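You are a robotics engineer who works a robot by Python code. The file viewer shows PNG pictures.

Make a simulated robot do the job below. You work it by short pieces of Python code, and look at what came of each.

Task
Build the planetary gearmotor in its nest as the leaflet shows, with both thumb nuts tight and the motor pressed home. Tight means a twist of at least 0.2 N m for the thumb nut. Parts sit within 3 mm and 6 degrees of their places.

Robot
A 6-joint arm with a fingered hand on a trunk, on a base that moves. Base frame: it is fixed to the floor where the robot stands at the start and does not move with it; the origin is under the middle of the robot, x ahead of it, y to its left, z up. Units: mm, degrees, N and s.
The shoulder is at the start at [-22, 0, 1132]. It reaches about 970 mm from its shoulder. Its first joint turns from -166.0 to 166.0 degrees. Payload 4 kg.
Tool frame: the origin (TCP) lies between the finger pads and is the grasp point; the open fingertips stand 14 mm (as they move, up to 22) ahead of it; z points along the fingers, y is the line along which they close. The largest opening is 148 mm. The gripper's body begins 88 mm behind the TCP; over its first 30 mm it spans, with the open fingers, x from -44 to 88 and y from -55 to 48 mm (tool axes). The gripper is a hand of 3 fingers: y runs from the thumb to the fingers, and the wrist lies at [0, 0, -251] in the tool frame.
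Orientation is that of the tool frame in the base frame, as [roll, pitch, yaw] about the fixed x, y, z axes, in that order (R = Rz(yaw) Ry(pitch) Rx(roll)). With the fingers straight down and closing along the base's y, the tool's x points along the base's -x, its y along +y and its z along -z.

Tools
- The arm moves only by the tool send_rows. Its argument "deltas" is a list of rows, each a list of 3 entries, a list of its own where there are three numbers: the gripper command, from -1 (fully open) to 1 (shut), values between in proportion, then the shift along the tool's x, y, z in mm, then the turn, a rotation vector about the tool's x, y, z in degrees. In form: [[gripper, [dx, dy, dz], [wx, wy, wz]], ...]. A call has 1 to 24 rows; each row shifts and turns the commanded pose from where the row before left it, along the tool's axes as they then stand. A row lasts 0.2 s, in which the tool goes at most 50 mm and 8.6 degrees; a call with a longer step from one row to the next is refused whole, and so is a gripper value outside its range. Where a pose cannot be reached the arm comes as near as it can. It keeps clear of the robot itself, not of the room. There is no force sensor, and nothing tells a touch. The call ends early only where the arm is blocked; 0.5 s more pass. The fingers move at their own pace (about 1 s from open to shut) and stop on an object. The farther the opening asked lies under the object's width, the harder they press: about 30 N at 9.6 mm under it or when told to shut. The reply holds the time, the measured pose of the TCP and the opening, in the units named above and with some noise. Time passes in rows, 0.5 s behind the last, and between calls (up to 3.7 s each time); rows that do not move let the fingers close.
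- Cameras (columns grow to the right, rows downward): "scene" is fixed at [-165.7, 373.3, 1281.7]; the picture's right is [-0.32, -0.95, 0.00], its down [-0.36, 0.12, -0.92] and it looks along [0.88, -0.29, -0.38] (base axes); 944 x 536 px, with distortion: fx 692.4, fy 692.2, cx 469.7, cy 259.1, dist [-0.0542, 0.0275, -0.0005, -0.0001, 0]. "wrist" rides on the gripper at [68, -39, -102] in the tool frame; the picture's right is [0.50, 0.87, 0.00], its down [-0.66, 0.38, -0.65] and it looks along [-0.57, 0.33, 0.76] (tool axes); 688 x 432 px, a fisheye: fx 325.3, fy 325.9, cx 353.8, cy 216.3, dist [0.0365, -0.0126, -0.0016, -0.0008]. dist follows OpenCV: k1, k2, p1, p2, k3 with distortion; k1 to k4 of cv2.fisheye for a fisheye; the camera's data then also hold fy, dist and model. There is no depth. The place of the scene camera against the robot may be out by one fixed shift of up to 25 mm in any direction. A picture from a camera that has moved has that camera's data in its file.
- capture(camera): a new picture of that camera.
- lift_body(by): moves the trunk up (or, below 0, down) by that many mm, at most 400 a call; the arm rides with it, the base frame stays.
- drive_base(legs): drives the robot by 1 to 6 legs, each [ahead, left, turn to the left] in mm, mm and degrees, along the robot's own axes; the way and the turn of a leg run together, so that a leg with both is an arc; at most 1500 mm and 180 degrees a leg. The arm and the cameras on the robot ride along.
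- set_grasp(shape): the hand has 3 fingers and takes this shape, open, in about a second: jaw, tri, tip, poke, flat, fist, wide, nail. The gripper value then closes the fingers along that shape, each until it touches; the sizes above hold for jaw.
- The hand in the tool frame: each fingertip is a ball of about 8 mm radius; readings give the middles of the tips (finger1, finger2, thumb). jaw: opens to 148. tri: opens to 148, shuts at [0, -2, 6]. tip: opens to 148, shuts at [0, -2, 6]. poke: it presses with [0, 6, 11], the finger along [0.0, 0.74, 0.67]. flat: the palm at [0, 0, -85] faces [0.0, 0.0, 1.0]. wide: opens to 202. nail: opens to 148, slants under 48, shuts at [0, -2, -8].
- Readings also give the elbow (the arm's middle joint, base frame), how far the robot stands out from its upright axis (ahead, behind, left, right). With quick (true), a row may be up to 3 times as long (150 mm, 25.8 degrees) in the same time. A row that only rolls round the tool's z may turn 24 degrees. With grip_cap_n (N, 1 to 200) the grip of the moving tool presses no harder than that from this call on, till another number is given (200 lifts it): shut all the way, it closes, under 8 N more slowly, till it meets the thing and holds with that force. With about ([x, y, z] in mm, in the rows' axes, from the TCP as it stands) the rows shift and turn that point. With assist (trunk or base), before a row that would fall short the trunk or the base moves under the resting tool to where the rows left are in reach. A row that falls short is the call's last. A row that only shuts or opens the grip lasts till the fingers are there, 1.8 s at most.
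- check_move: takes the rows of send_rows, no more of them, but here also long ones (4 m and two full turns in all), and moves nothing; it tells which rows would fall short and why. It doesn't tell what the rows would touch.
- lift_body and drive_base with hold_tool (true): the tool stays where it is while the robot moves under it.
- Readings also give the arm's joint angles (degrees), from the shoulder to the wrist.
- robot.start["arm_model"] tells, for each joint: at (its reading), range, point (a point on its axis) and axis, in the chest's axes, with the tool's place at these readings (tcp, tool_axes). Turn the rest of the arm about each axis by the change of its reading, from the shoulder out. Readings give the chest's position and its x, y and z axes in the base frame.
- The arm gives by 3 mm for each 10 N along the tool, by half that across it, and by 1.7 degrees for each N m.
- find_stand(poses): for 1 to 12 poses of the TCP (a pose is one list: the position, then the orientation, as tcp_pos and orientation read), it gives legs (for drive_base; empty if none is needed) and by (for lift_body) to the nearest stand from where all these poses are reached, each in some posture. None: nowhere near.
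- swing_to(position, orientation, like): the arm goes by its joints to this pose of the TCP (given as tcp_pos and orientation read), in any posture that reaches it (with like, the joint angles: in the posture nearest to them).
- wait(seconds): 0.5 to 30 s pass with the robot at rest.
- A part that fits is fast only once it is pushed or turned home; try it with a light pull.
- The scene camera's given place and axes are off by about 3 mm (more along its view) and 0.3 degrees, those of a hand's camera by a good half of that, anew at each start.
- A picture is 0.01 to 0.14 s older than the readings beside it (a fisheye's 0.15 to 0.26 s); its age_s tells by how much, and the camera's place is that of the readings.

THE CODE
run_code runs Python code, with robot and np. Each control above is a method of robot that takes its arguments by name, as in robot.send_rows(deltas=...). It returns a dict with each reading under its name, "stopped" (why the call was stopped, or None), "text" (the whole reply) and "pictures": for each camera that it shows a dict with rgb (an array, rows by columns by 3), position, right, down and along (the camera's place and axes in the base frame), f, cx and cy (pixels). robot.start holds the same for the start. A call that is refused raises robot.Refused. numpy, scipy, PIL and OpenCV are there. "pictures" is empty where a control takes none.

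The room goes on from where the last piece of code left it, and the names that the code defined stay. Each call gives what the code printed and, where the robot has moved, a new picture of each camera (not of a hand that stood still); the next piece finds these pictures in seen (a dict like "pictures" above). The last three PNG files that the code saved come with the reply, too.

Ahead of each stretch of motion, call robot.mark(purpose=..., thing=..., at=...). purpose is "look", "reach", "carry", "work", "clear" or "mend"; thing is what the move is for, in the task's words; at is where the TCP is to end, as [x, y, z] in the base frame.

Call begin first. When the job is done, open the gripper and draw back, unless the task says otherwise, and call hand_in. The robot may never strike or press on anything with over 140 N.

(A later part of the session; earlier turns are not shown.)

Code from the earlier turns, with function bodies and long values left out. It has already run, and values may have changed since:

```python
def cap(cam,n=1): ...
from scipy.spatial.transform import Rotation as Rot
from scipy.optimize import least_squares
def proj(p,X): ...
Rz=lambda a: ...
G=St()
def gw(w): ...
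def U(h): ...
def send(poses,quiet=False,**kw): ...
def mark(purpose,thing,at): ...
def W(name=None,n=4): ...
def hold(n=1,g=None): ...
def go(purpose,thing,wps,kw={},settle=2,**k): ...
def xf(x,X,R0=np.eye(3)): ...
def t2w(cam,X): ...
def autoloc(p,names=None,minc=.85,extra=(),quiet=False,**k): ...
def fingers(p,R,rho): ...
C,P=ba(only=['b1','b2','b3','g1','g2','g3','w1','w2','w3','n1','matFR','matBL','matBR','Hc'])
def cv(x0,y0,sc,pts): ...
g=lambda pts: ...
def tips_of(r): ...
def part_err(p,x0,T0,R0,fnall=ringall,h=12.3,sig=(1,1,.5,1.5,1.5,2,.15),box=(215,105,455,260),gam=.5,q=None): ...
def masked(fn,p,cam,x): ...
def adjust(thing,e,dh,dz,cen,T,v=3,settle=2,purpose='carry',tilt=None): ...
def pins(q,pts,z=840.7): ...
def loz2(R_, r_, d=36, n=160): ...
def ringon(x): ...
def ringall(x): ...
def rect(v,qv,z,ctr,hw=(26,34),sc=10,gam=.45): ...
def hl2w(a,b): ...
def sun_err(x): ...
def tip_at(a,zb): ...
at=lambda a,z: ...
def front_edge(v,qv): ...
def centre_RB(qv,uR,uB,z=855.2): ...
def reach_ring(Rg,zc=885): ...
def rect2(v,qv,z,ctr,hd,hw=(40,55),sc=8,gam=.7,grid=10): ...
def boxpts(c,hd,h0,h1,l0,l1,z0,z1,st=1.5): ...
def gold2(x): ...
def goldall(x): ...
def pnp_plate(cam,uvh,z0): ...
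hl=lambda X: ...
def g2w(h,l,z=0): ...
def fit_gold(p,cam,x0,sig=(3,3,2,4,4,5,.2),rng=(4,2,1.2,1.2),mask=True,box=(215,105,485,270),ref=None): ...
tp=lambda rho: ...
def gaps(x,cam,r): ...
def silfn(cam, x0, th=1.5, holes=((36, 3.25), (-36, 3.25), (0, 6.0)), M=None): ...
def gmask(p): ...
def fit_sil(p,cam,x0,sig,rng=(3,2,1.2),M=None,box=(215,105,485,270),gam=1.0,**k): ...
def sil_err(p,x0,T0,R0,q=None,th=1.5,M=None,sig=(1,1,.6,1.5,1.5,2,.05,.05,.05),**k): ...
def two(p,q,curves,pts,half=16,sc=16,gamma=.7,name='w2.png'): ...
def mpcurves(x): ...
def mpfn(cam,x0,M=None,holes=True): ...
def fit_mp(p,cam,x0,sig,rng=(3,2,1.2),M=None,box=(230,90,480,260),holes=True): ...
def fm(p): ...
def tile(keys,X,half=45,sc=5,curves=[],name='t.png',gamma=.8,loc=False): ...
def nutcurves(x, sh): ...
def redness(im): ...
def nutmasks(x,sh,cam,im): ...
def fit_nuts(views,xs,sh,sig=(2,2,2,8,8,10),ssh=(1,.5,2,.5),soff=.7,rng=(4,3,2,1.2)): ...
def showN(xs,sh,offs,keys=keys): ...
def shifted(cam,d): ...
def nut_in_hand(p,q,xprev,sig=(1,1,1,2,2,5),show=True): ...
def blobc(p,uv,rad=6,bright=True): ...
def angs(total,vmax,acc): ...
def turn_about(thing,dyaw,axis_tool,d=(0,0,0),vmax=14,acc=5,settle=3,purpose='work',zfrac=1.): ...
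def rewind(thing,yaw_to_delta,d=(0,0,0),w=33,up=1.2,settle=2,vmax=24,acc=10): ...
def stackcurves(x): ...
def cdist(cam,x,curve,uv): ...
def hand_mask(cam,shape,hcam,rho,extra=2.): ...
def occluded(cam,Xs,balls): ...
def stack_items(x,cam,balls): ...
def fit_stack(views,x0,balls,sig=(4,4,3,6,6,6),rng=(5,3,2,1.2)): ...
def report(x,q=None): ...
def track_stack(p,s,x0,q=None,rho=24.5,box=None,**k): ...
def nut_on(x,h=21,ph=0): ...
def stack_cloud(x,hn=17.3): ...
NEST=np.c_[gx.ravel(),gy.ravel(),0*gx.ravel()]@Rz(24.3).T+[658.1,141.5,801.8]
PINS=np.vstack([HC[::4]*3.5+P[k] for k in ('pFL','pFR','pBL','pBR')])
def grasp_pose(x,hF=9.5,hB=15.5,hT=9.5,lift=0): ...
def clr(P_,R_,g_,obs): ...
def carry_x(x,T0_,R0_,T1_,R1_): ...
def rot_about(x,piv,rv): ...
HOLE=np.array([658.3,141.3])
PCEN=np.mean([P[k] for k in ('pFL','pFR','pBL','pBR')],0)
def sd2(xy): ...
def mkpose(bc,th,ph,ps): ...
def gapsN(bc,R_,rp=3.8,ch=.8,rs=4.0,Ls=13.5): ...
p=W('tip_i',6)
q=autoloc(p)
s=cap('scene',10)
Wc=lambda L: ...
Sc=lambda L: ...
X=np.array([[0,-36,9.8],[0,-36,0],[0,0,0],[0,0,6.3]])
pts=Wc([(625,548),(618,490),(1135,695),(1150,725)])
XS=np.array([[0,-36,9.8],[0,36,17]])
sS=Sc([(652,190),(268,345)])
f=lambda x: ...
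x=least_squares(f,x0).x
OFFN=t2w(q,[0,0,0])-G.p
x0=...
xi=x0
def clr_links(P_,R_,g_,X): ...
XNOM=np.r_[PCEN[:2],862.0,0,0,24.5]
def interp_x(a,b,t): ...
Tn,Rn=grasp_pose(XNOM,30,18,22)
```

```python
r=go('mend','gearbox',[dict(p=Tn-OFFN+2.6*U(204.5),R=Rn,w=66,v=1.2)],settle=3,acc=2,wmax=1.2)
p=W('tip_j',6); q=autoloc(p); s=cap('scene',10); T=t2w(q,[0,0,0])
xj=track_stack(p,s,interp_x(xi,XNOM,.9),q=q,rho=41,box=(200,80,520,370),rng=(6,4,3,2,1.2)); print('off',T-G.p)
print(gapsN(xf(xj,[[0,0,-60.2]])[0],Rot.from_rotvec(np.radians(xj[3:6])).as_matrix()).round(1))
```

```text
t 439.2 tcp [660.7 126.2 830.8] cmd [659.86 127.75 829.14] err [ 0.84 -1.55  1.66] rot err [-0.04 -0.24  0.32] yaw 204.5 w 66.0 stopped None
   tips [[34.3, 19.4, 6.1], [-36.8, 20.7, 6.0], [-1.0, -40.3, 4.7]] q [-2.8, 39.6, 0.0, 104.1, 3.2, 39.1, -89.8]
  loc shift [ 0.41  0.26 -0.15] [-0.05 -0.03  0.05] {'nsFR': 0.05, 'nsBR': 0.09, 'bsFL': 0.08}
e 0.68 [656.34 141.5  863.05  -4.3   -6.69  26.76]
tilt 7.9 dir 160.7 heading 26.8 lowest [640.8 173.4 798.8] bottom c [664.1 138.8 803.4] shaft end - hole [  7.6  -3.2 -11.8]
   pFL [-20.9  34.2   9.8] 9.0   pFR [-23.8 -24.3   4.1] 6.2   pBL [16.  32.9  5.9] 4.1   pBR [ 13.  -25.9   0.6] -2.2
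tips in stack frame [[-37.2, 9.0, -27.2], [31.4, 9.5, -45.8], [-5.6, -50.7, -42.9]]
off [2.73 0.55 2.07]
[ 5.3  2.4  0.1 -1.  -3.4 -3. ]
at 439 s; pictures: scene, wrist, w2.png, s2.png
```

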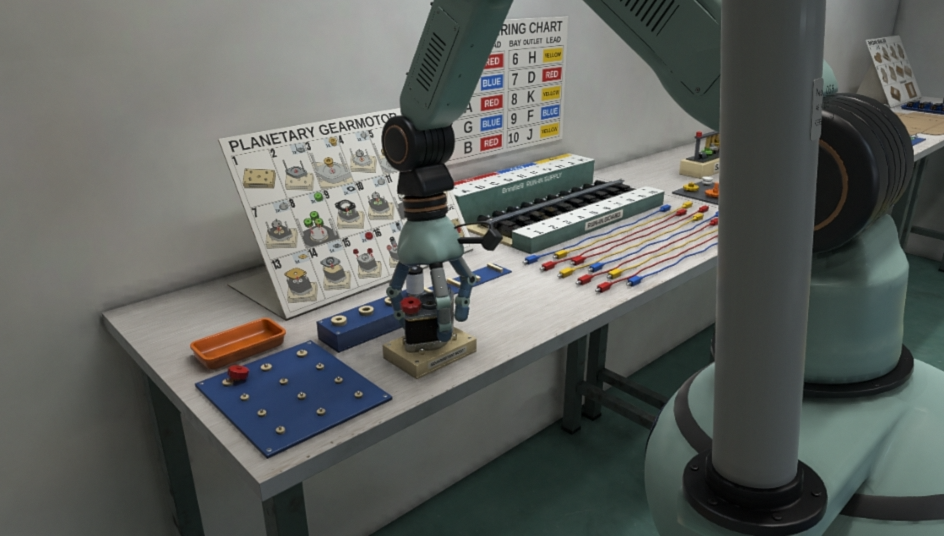

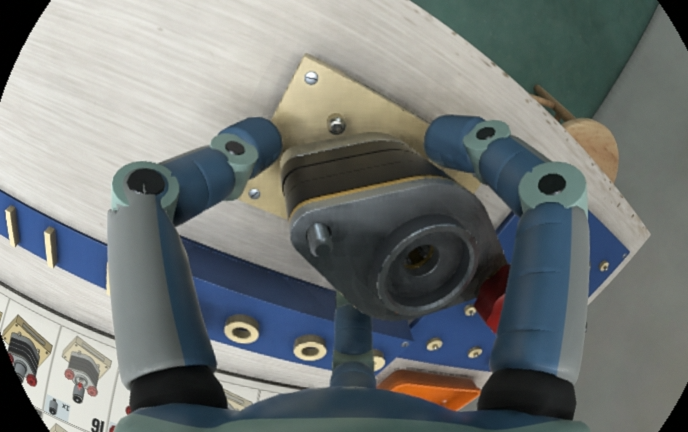

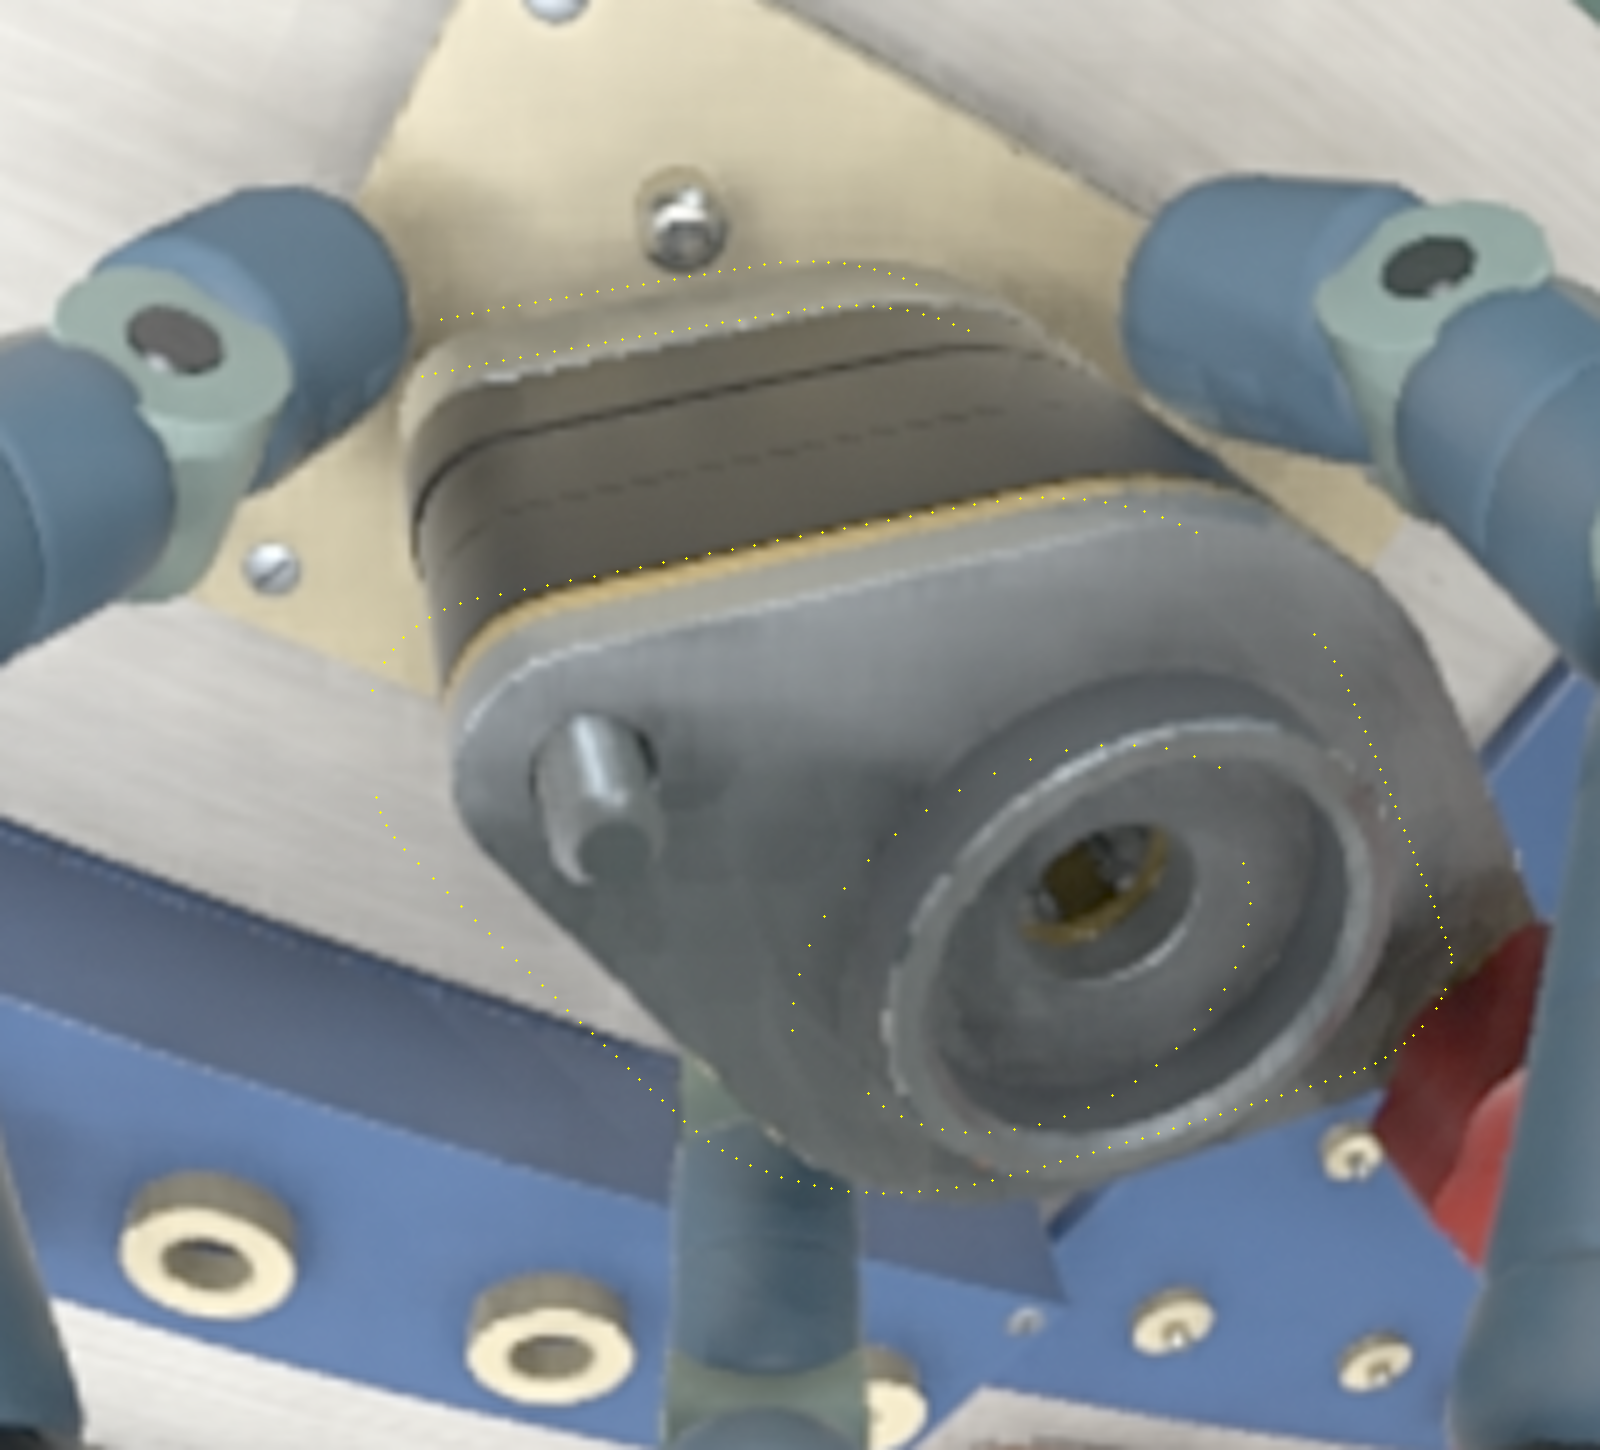

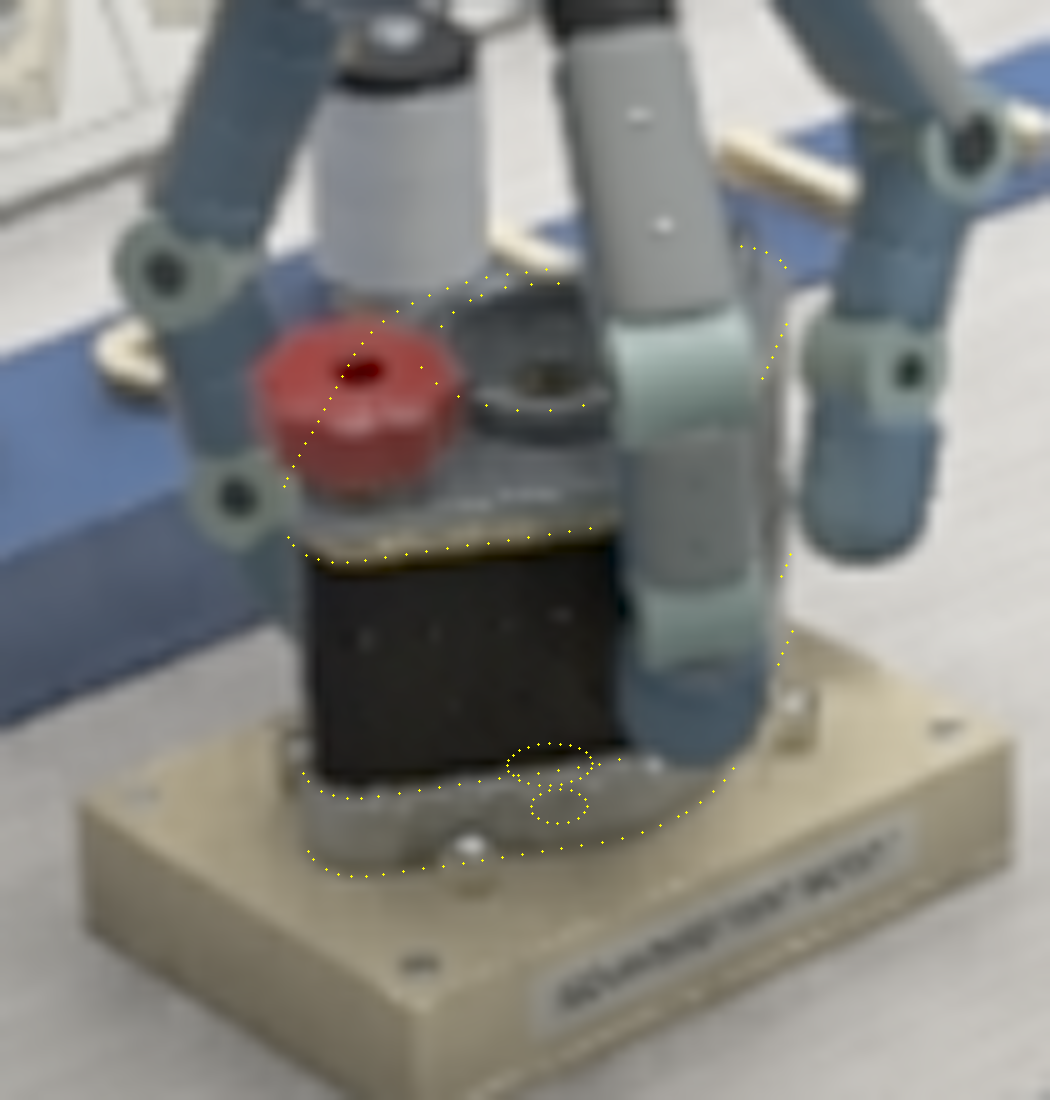

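```python
def init_stack(q,wpts,spts,x0):
    X=np.array([[0,-36,9.8],[0,-36,0],[0,0,0],[0,0,6.3]]); XS=np.array([[0,36,17]])
    def f(x):
        bc=xf(x,[[0,0,-67]])[0]
        return np.r_[(proj(q,xf(x,X))-wpts).ravel()*[1,1,1,1,1,1,.3,.3],(proj(C['S'],xf(x,XS))-spts).ravel()*2,(bc[:2]-HOLE)/1.0,(x-x0)/30]
    x=least_squares(f,x0).x; print(x,f(x).round(1)); return x
x=init_stack(q,cv(200,80,5,[(612,862),(594,770),(1108,903),(1135,945)]),cv(375,265,10,[(358,370)]),XNOM)
for i in range(2): x=track_stack(p,s,x,q=q,rho=41,box=(200,80,520,370),rng=(4,3,2,1.2))
xj=x; print(gapsN(xf(xj,[[0,0,-60.2]])[0],Rot.from_rotvec(np.radians(xj[3:6])).as_matrix()).round(1)); OFFN=T-G.p
print(clr_links(G.p,G.R,G.g,stack_cloud(xj)))
```

```text
[650.21 141.98 866.38  -1.95  -6.93  29.19] [ 0.2  0.8 -1.  -1.   0.5 -0.3  0.8  0.9 -0.5  0.2  0.2  0.5 -0.3  0.   0.1 -0.1 -0.2  0.2]
e 0.55 [650.46 142.47 866.2   -3.25  -8.08  28.35]
tilt 8.6 dir 172.3 heading 28.4 lowest [634.8 174.3 802.3] bottom c [659.4 141.3 806.7] shaft end - hole [ 3.2 -0.3 -8.5]
   pFL [-17.2  30.8   6. ] 4.0   pFR [-21.7 -27.8   1.2] 6.2   pBL [19.6 28.4  1.1] 4.7   pBR [ 14.9 -30.3  -3.4] 1.7
tips in stack frame [[-33.5, 6.3, -30.2], [34.6, 4.8, -50.8], [-3.9, -54.4, -46.1]]
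e 0.55 [650.46 142.47 866.2   -3.25  -8.08  28.35]
tilt 8.6 dir 172.3 heading 28.4 lowest [634.8 174.4 802.3] bottom c [659.4 141.3 806.7] shaft end - hole [ 3.2 -0.3 -8.5]
   pFL [-17.2  30.8   6. ] 4.0   pFR [-21.7 -27.8   1.2] 6.2   pBL [19.6 28.4  1.1] 4.7   pBR [ 14.9 -30.3  -3.4] 1.7
tips in stack frame [[-33.5, 6.3, -30.2], [34.6, 4.8, -50.8], [-3.9, -54.4, -46.1]]
[0.3 2.5 0.9 2.9 0.1 0.5]
[0.7, 4.7, 16.1, -1.1, 14.5, 25.2, 4.2, 11.9, 25.7]
at 439 s; pictures: w2.png, s2.png
```

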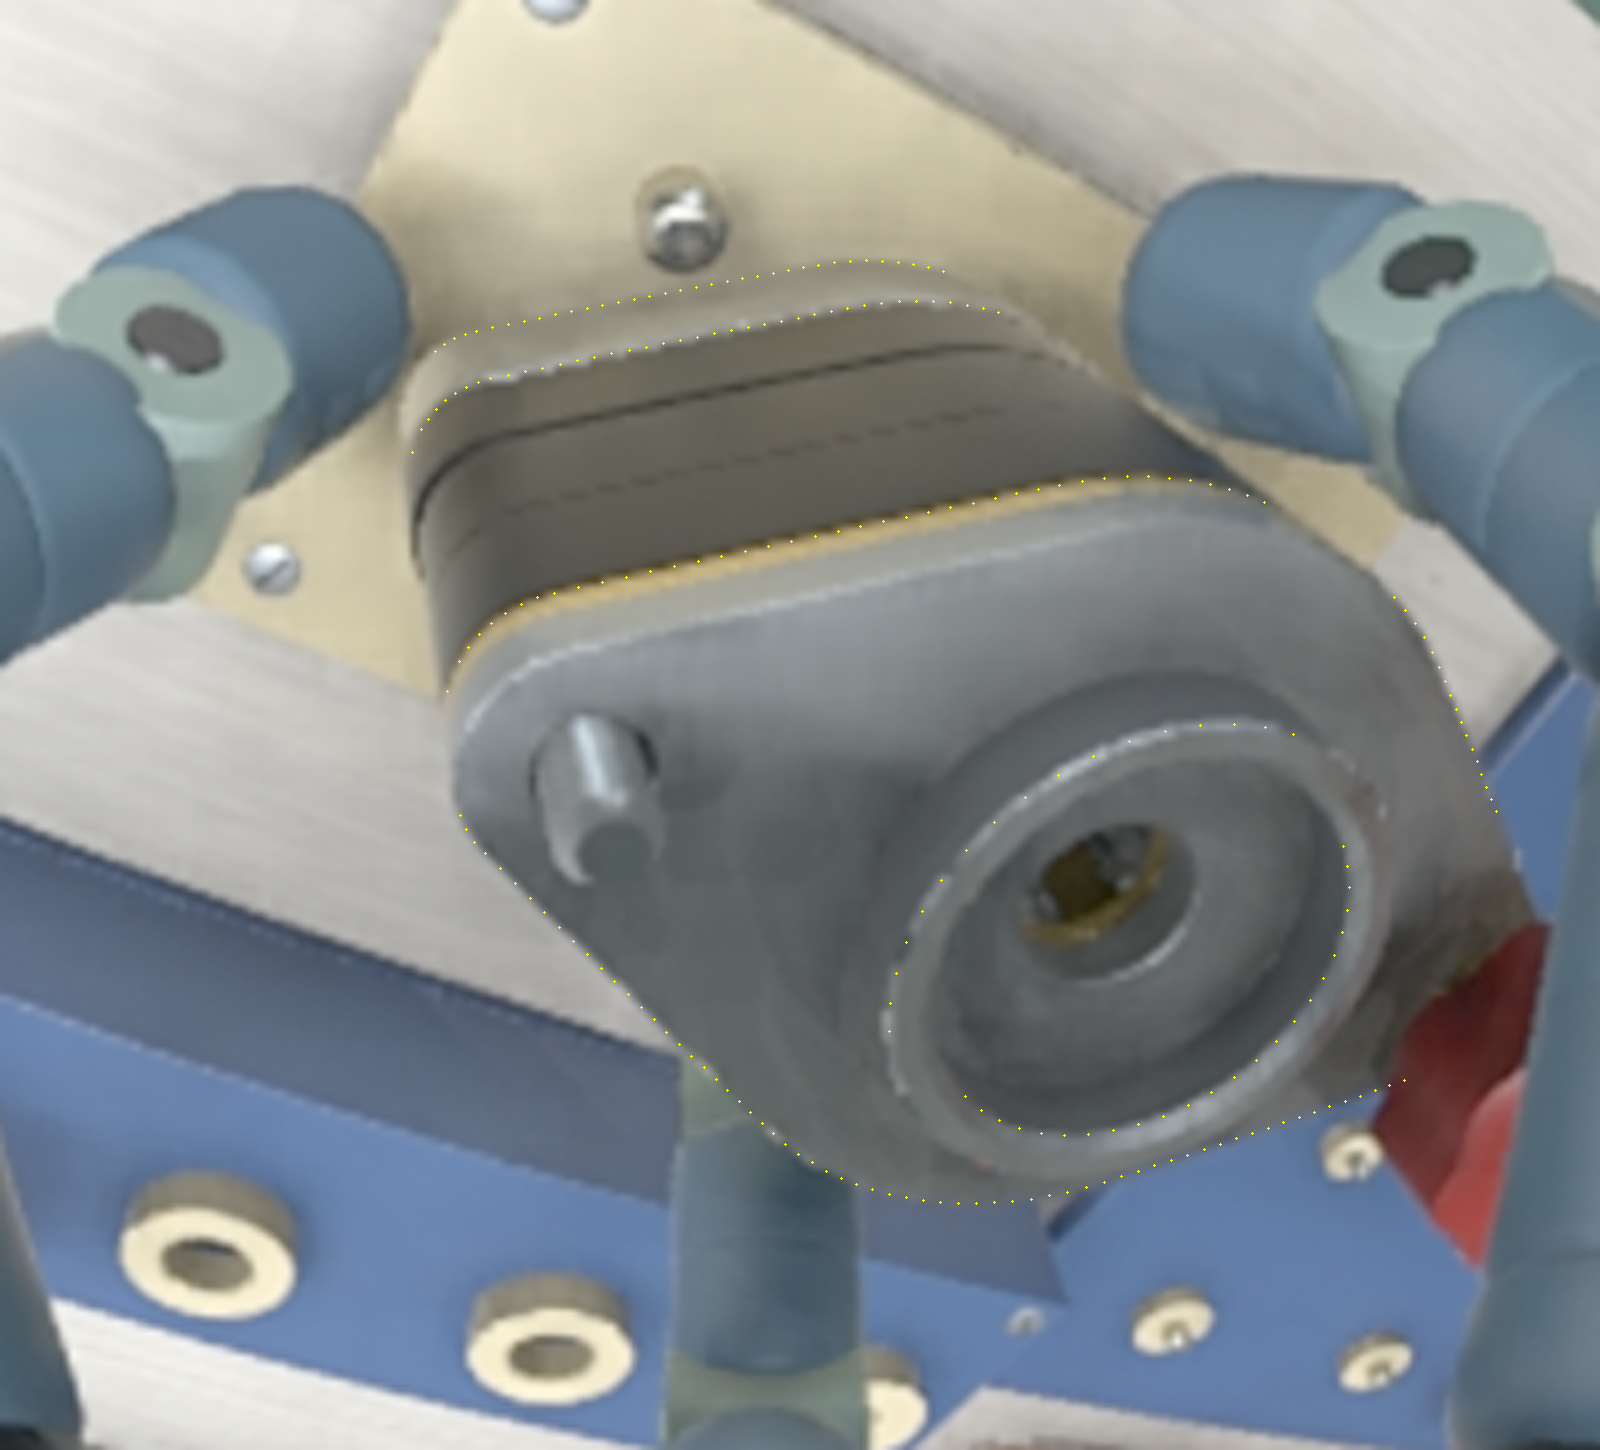

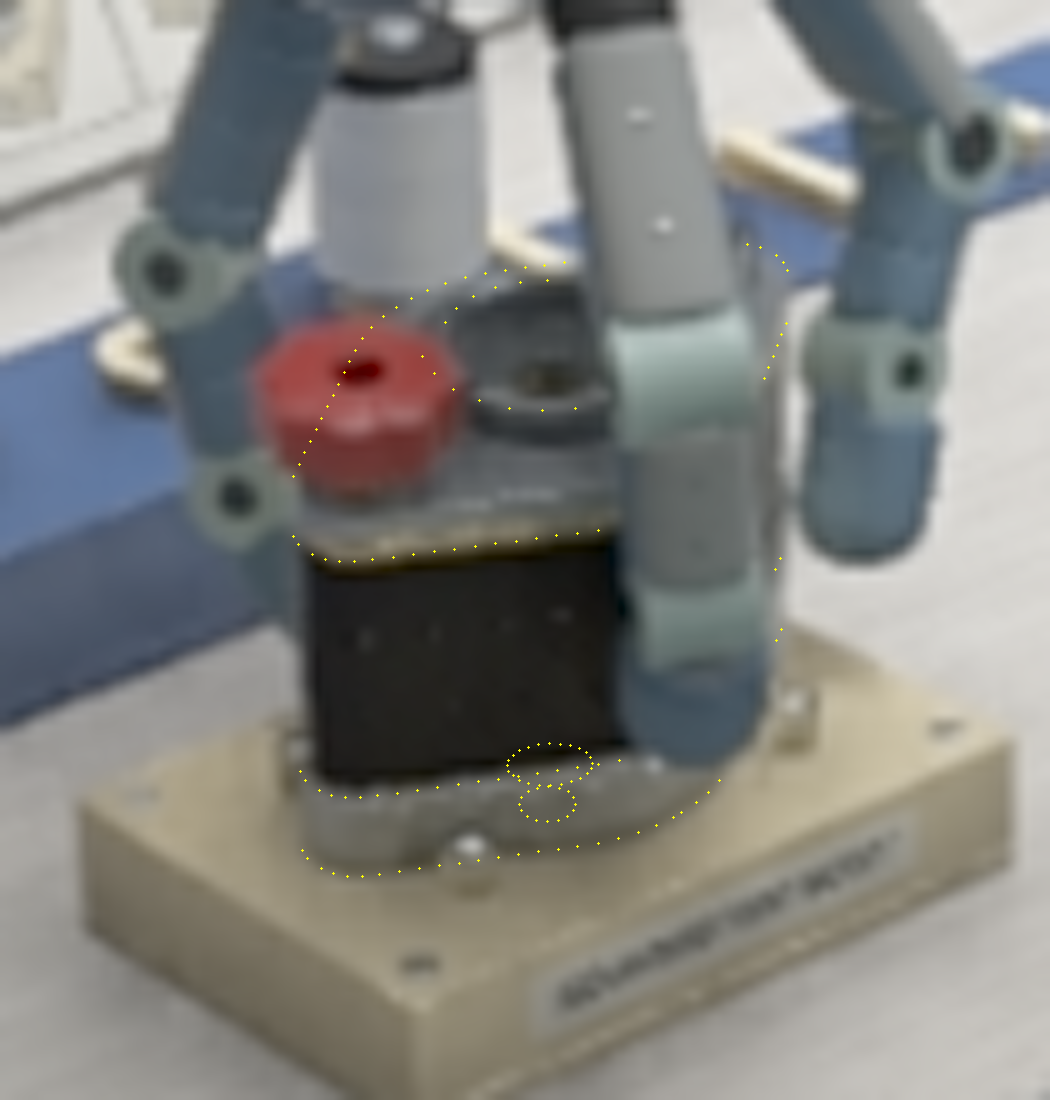

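```python
D=Rz(-4); cc=np.r_[PCEN[:2],0]; p1=cc+D@(G.p+OFFN-cc)-OFFN+2.0*U(204.5)
r=go('mend','gearbox',[dict(p=p1,R=D@G.R,v=.6)],settle=3,acc=2,wmax=1.0)
p=W('tip_k',6); q=autoloc(p); s=cap('scene',10); T=t2w(q,[0,0,0])
res=[]
for x0 in (xj,XNOM,interp_x(xj,XNOM,.5)):
    balls=hand_mask(None,(1,1),q,41); x,e=fit_stack([(p['f32'],q,1.),(s['f32'],C['S'],1.5)],x0,balls); res.append((e,x)); print(round(e,2),x.round(1))
xk=track_stack(p,s,min(res,key=lambda z:z[0])[1],q=q,rho=41,box=(200,80,520,370)); print('off',T-G.p)
```

```text
t 440.9 tcp [657.5 125.9 830. ] cmd [657.14 126.64 829.14] err [ 0.36 -0.74  0.86] rot err [-0.15 -0.27  0.54] yaw 200.5 w 66.4 stopped None
   tips [[34.3, 19.4, 6.1], [-36.8, 20.7, 6.0], [-1.0, -40.3, 4.7]] q [-2.5, 39.2, 0.0, 105.0, 4.3, 38.3, -87.2]
  loc shift [0.64 0.13 0.07] [-0.04 -0.   -0.05] {'nsFR': 0.08, 'nsBR': 0.03, 'bsFL': 0.03}
0.49 [650.4 141.7 865.8  -2.9  -7.1  25.6]
0.48 [657.3 139.7 863.    1.4  -1.1  28.8]
0.54 [651.4 141.3 865.4  -2.6  -6.5  26.1]
e 0.5 [655.3  140.13 863.99   0.39  -2.66  28.07]
tilt 2.7 dir -157.7 heading 28.1 lowest [632.9 131.3 802.6] bottom c [657.9 141.2 803.9] shaft end - hole [  0.2   0.1 -11.4]
   pFL [-16.3  30.3   4.8] 2.9   pFR [-20.1 -28.5   4.6] 5.2   pBL [20.8 27.9  2.9] 5.5   pBR [ 16.7 -31.    3. ] 3.7
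tips in stack frame [[-35.5, 10.1, -30.4], [33.7, 3.0, -45.6], [-8.6, -53.4, -38.6]]
off [2.93 0.49 2.32]
at 441 s; pictures: scene, wrist, w2.png, s2.png
```

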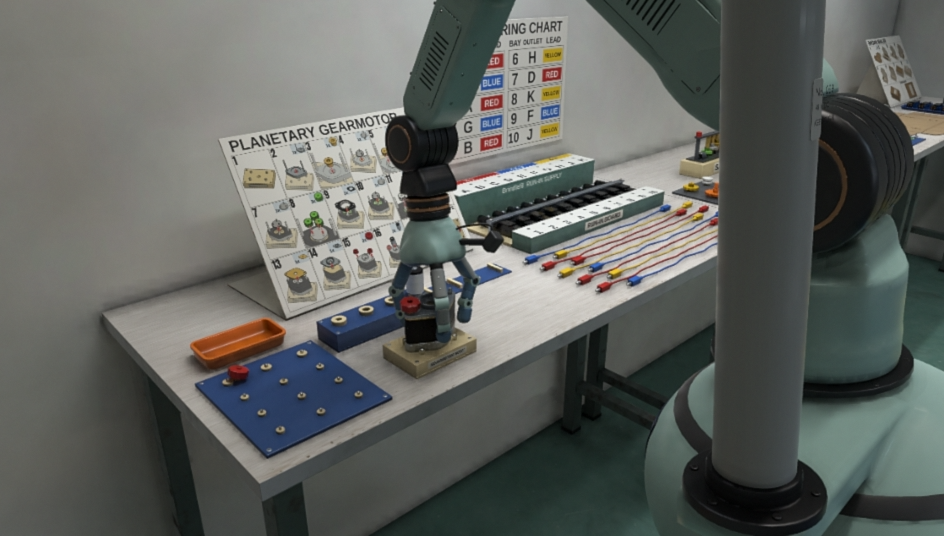

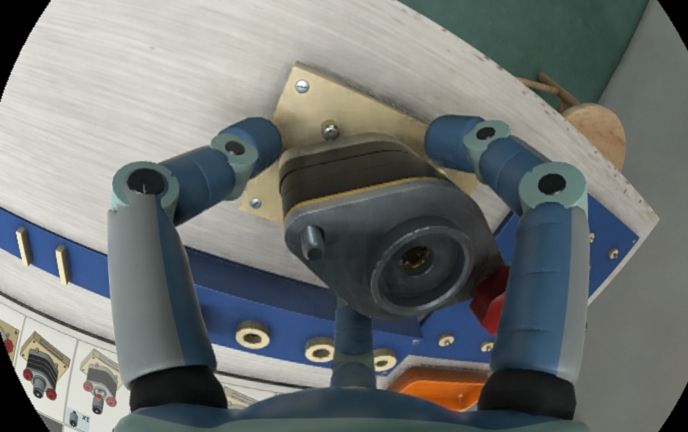

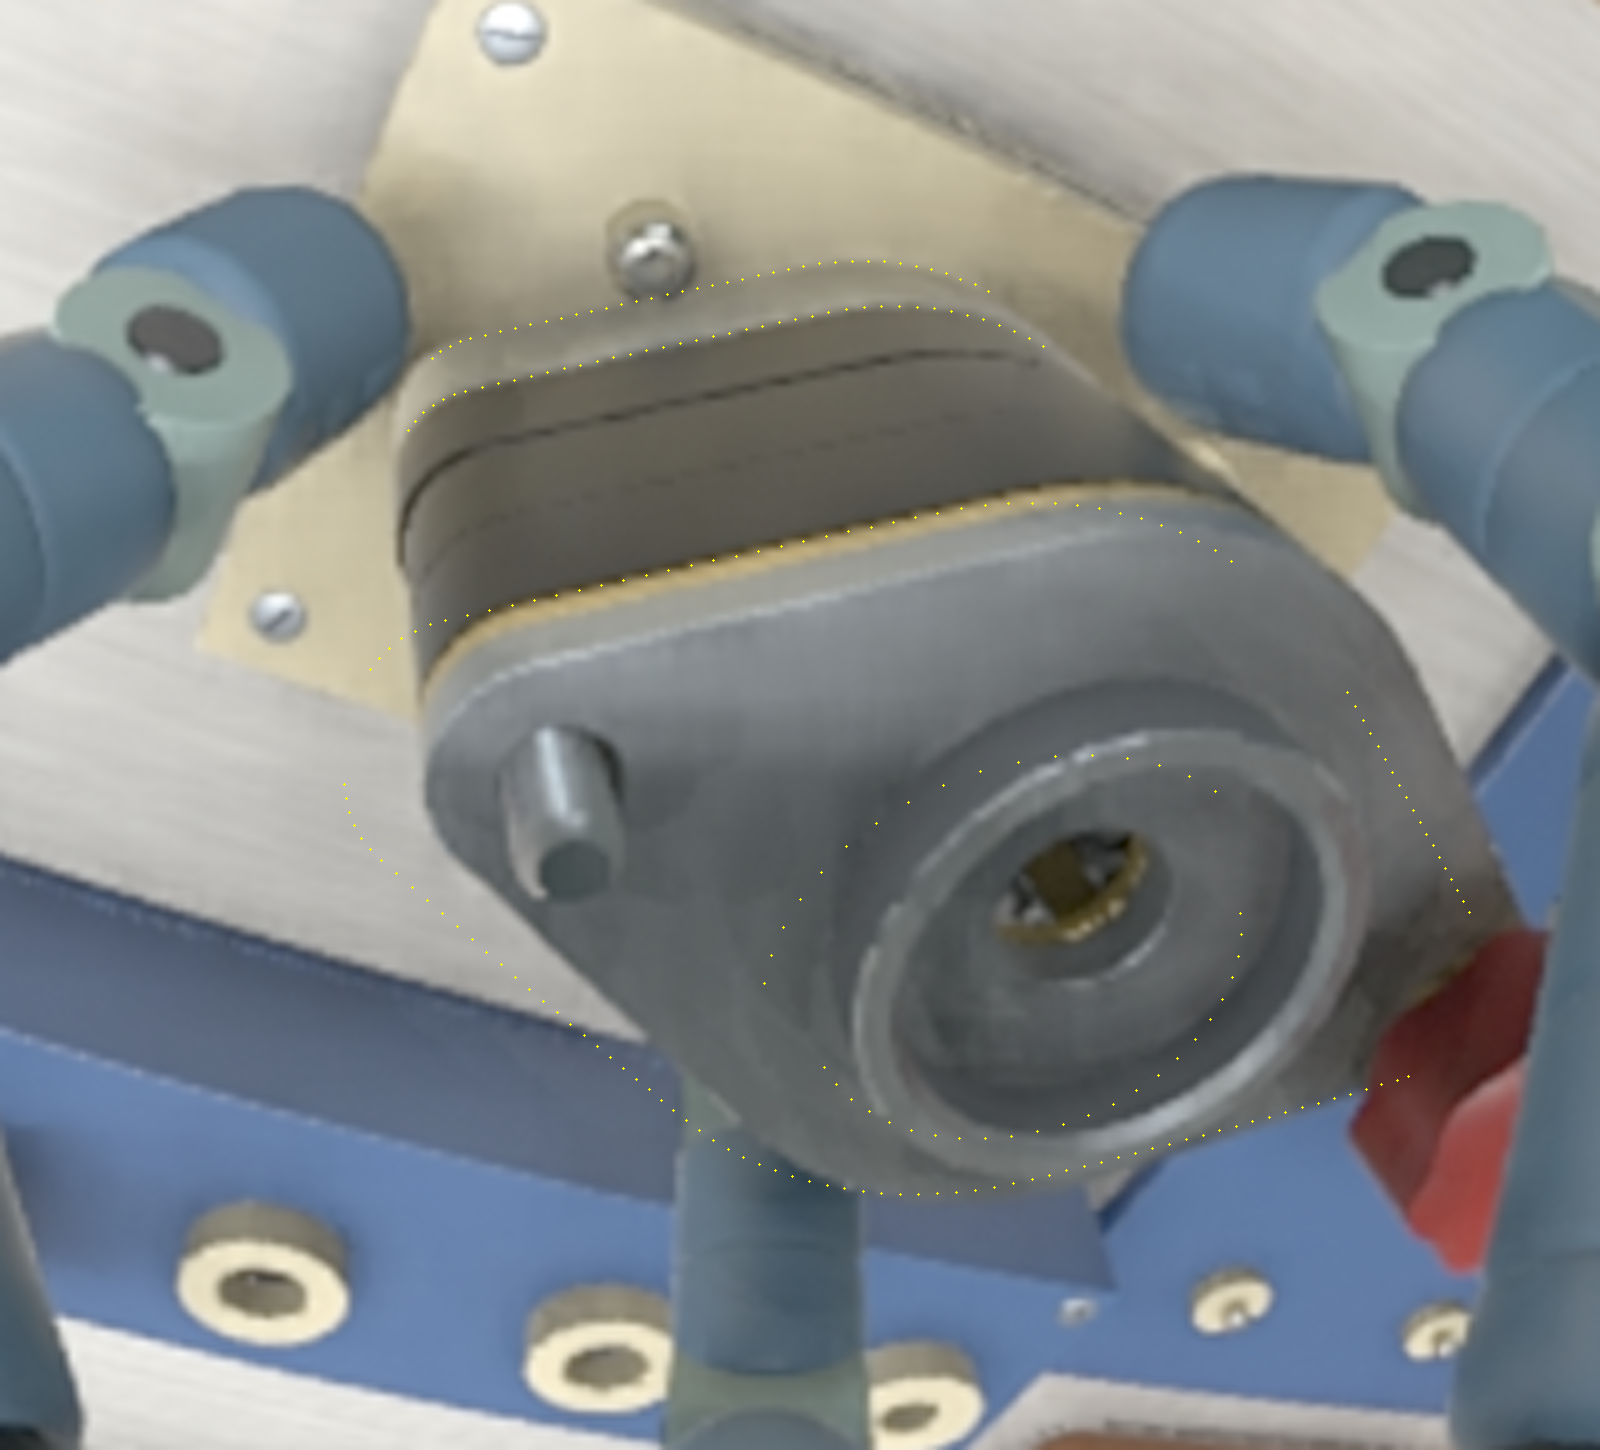

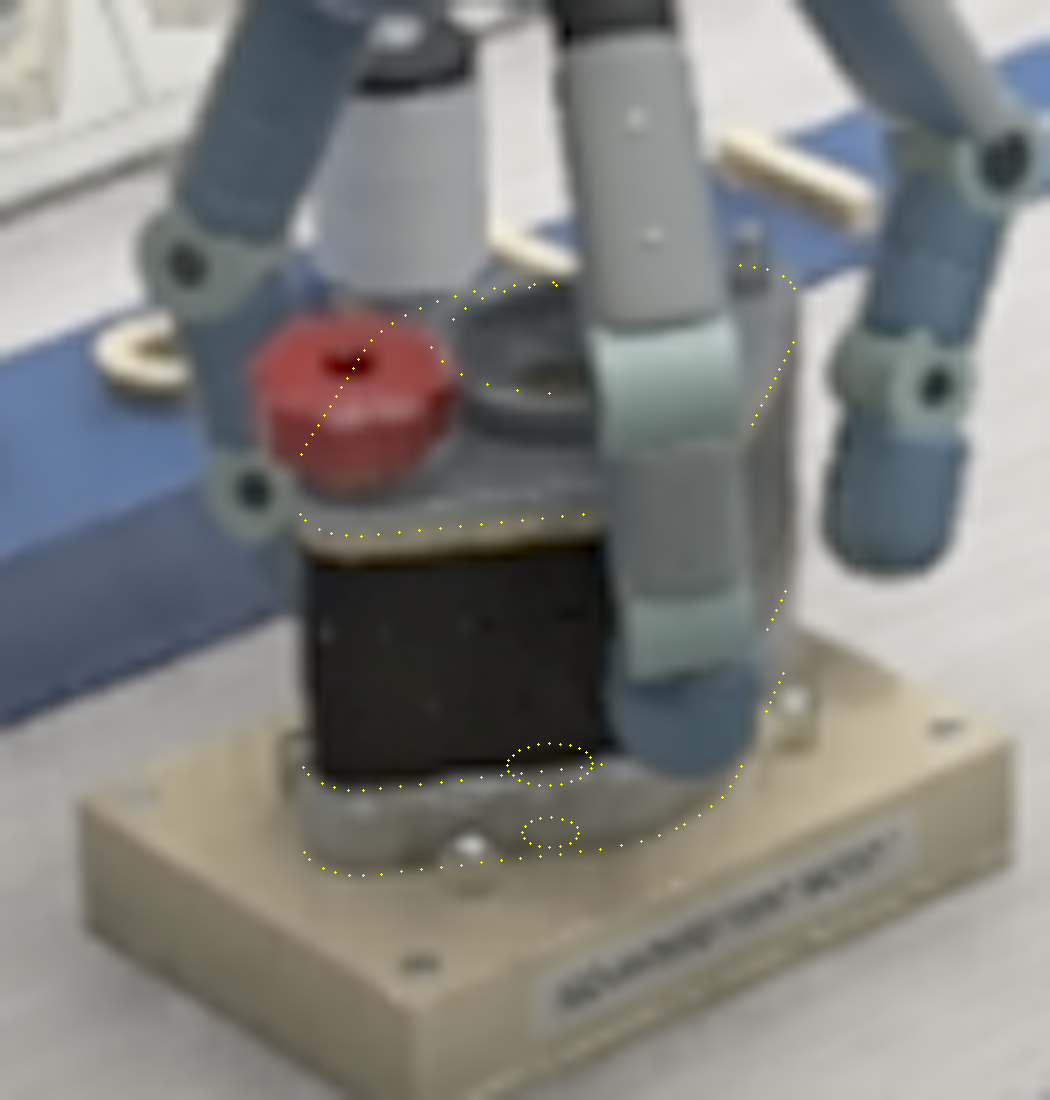

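```python
xk=track_stack(p,s,res[0][1],q=q,rho=41,box=(200,80,520,370),rng=(3,2,1.2)); OFFN=T-G.p
print(clr_links(G.p,G.R,G.g,stack_cloud(xk)))
```

```text
e 0.49 [650.38 141.66 865.81  -2.92  -7.1   25.62]
tilt 7.6 dir 170.5 heading 25.7 lowest [635.1 173.6 802.4] bottom c [658.3 140.3 806.1] shaft end - hole [ 1.8 -1.3 -9. ]
   pFL [-17.3  30.3   5.9] 3.7   pFR [-18.9 -28.5   1.4] 4.2   pBL [19.7 29.6  1.6] 5.4   pBR [ 17.8 -29.3  -2.5] 3.7
tips in stack frame [[-34.1, 7.4, -29.9], [34.2, 4.4, -49.6], [-5.4, -54.0, -44.5]]
[1.5, 6.0, 17.1, -1.5, 13.9, 24.5, 4.4, 11.4, 25.0]
at 441 s; pictures: w2.png, s2.png
```

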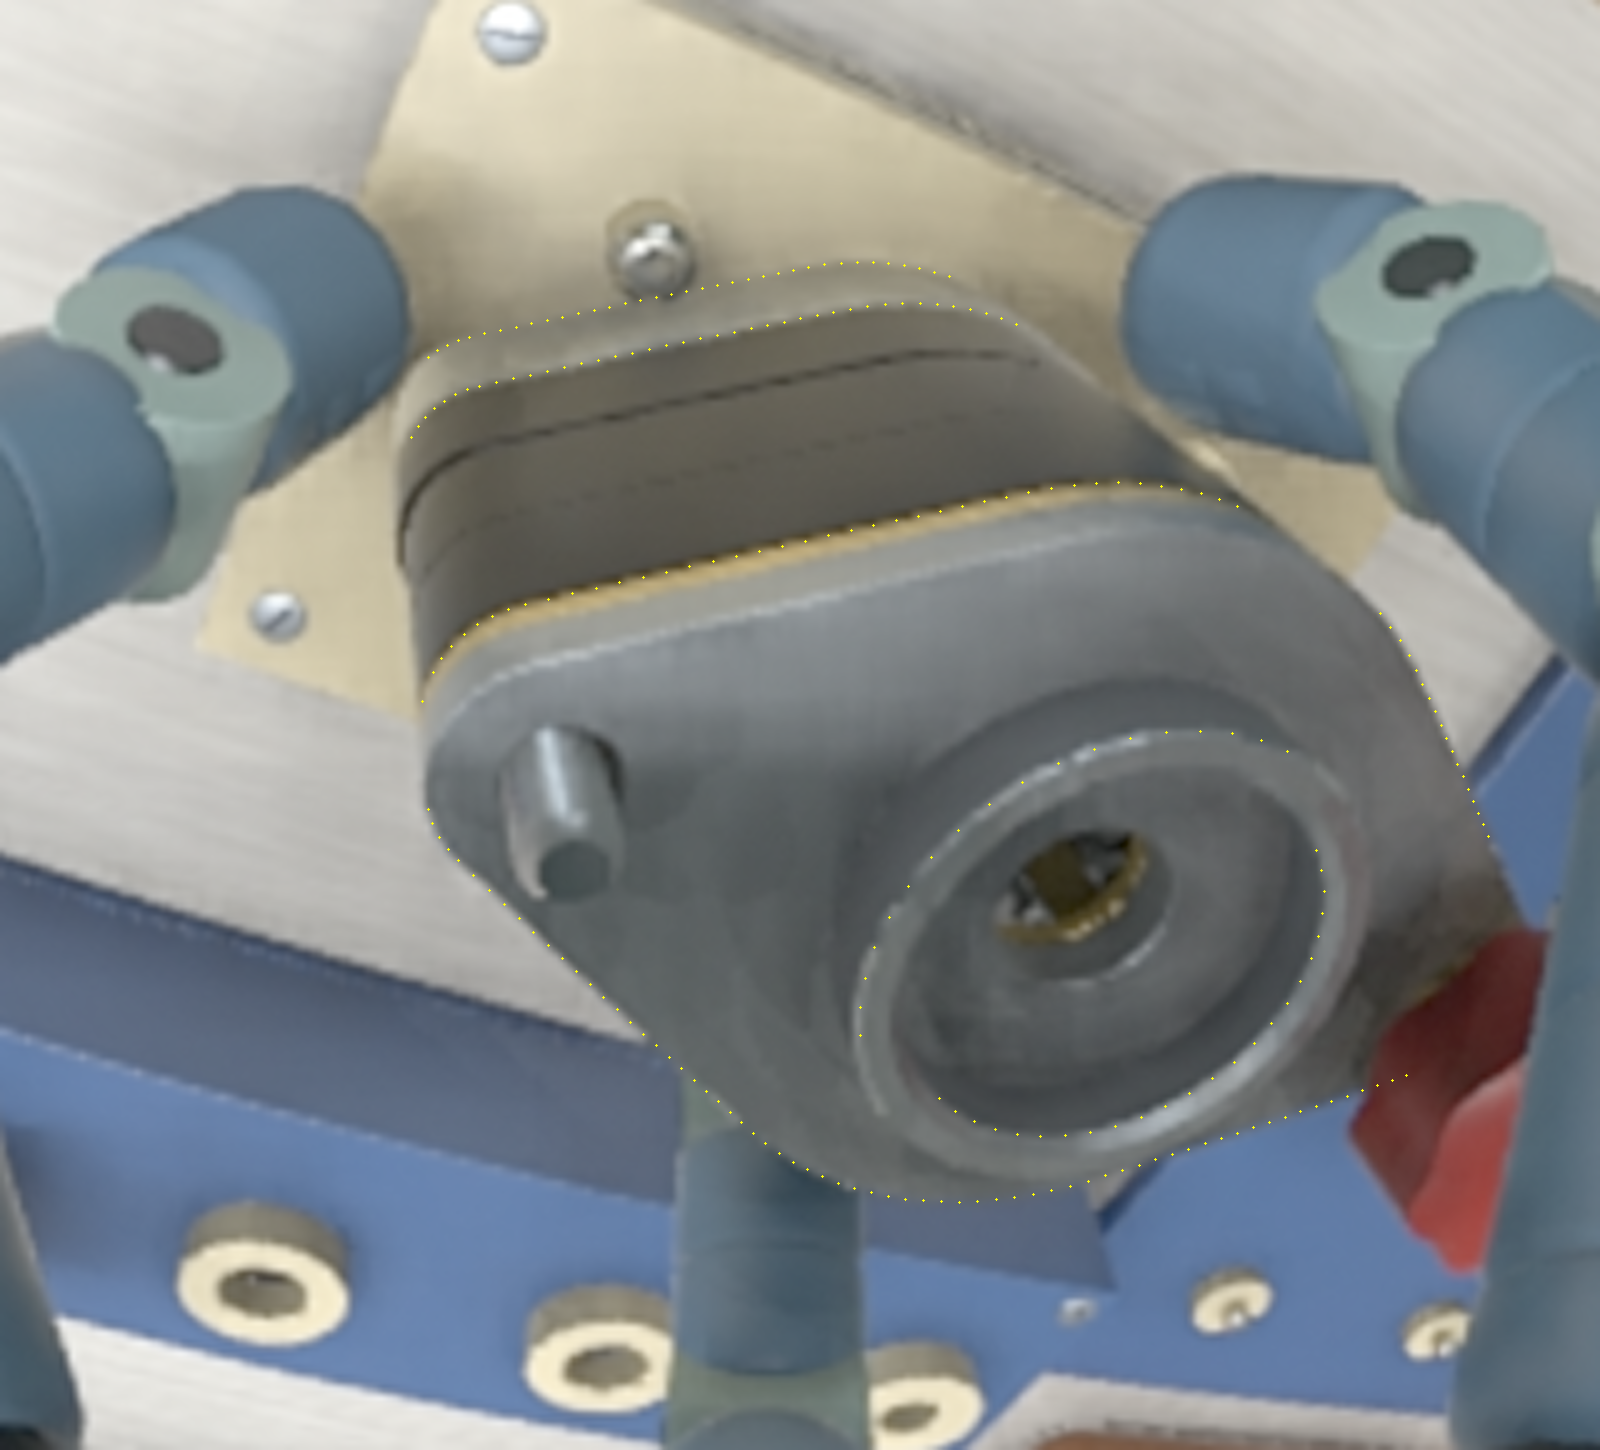

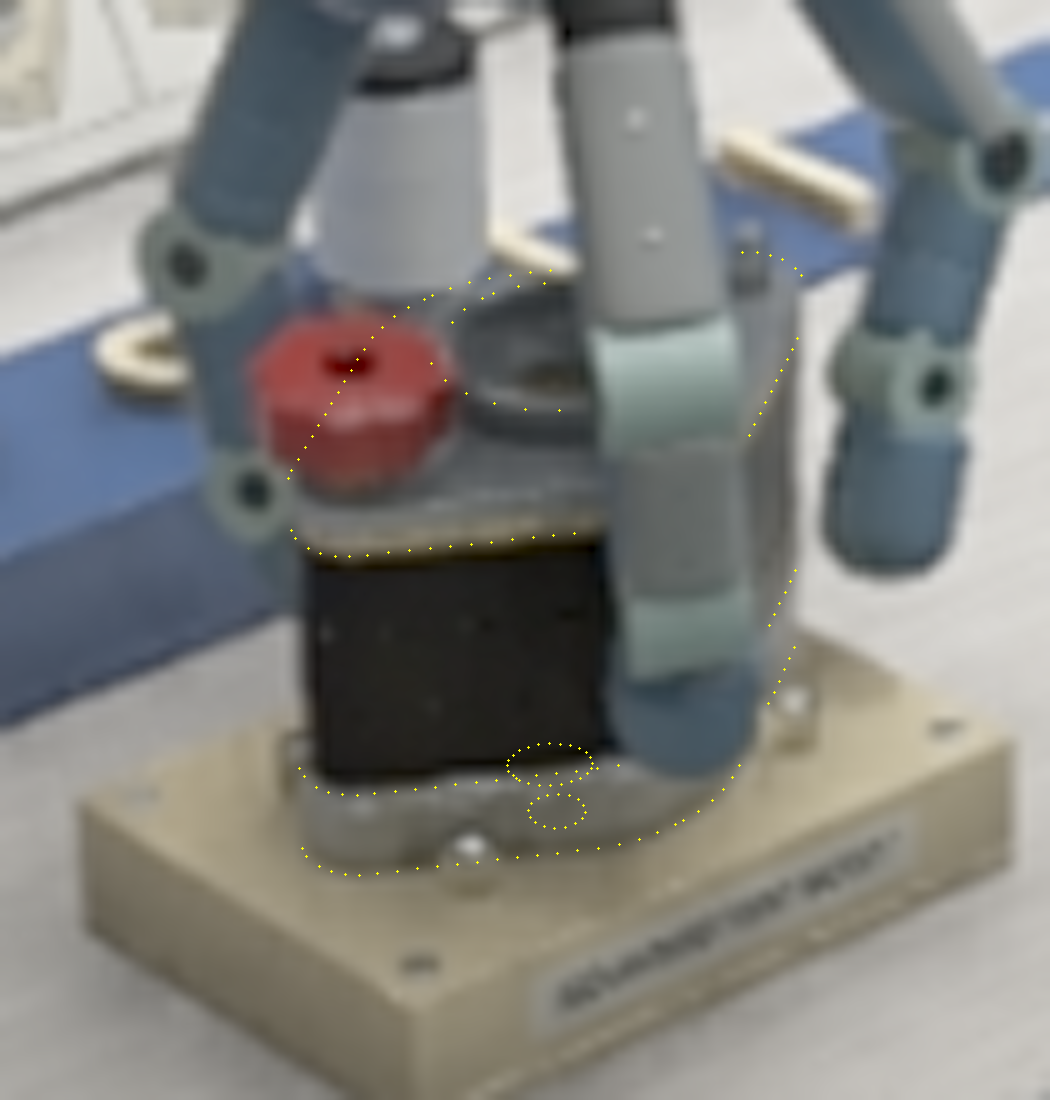

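```python
r=go('mend','gearbox',[dict(p=G.p+[0,0,-5.5]+1.0*U(24.5),v=1.2)],settle=1,acc=2)
mark('mend','gearbox',G.p); r=send(hold(1,gw(80))*2,grip_cap_n=200)
p=W('tip_l',6); q=autoloc(p); s=cap('scene',10); T=t2w(q,[0,0,0])
xl=track_stack(p,s,XNOM,q=q,rho=48,box=(200,80,520,370)); print('off',T-G.p)
```

```text
t 442.3 tcp [659.2 127.4 824.6] cmd [658.05 127.05 823.64] err [1.15 0.35 0.96] rot err [ 0.14 -0.49  0.51] yaw 200.5 w 65.7 stopped None
   tips [[34.3, 19.4, 6.1], [-34.8, 19.6, 6.2], [-1.0, -40.3, 4.7]] q [-2.5, 39.9, 0.0, 104.8, 4.4, 37.8, -87.3]
t 443.3 tcp [659.6 126.  824.6] cmd [658.05 127.05 823.64] err [ 1.55 -1.05  0.96] rot err [-0.11 -0.37  0.44] yaw 200.5 w 79.4 stopped None
   tips [[41.4, 22.9, 6.3], [-41.6, 24.4, 6.5], [0.2, -48.3, 5.9]] q [-2.5, 40.0, 0.0, 104.8, 4.3, 37.9, -87.2]
  loc shift [ 0.06 -0.11 -0.09] [ 0.03 -0.02 -0.02] {'nsFR': 0.04, 'nsBR': 0.06, 'bsFL': 0.04}
e 0.51 [658.48 139.57 862.43   3.44   1.31  29.95]
tilt 3.6 dir -54.1 heading 30.0 lowest [678.9 105.3 799.6] bottom c [656.2 142.7 802.4] shaft end - hole [ -2.5   2.  -12.9]
   pFL [-14.8  29.    3.5] 1.0   pFR [-20.6 -29.5   7. ] 6.2   pBL [22.2 25.4  3.8] 5.4   pBR [ 16.2 -33.2   7.7] 4.4
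tips in stack frame [[-42.3, 15.4, -36.4], [38.8, 3.6, -49.6], [-13.4, -61.5, -40.5]]
off [1.98 0.12 1.99]
at 443 s; pictures: scene, wrist, w2.png, s2.png
```

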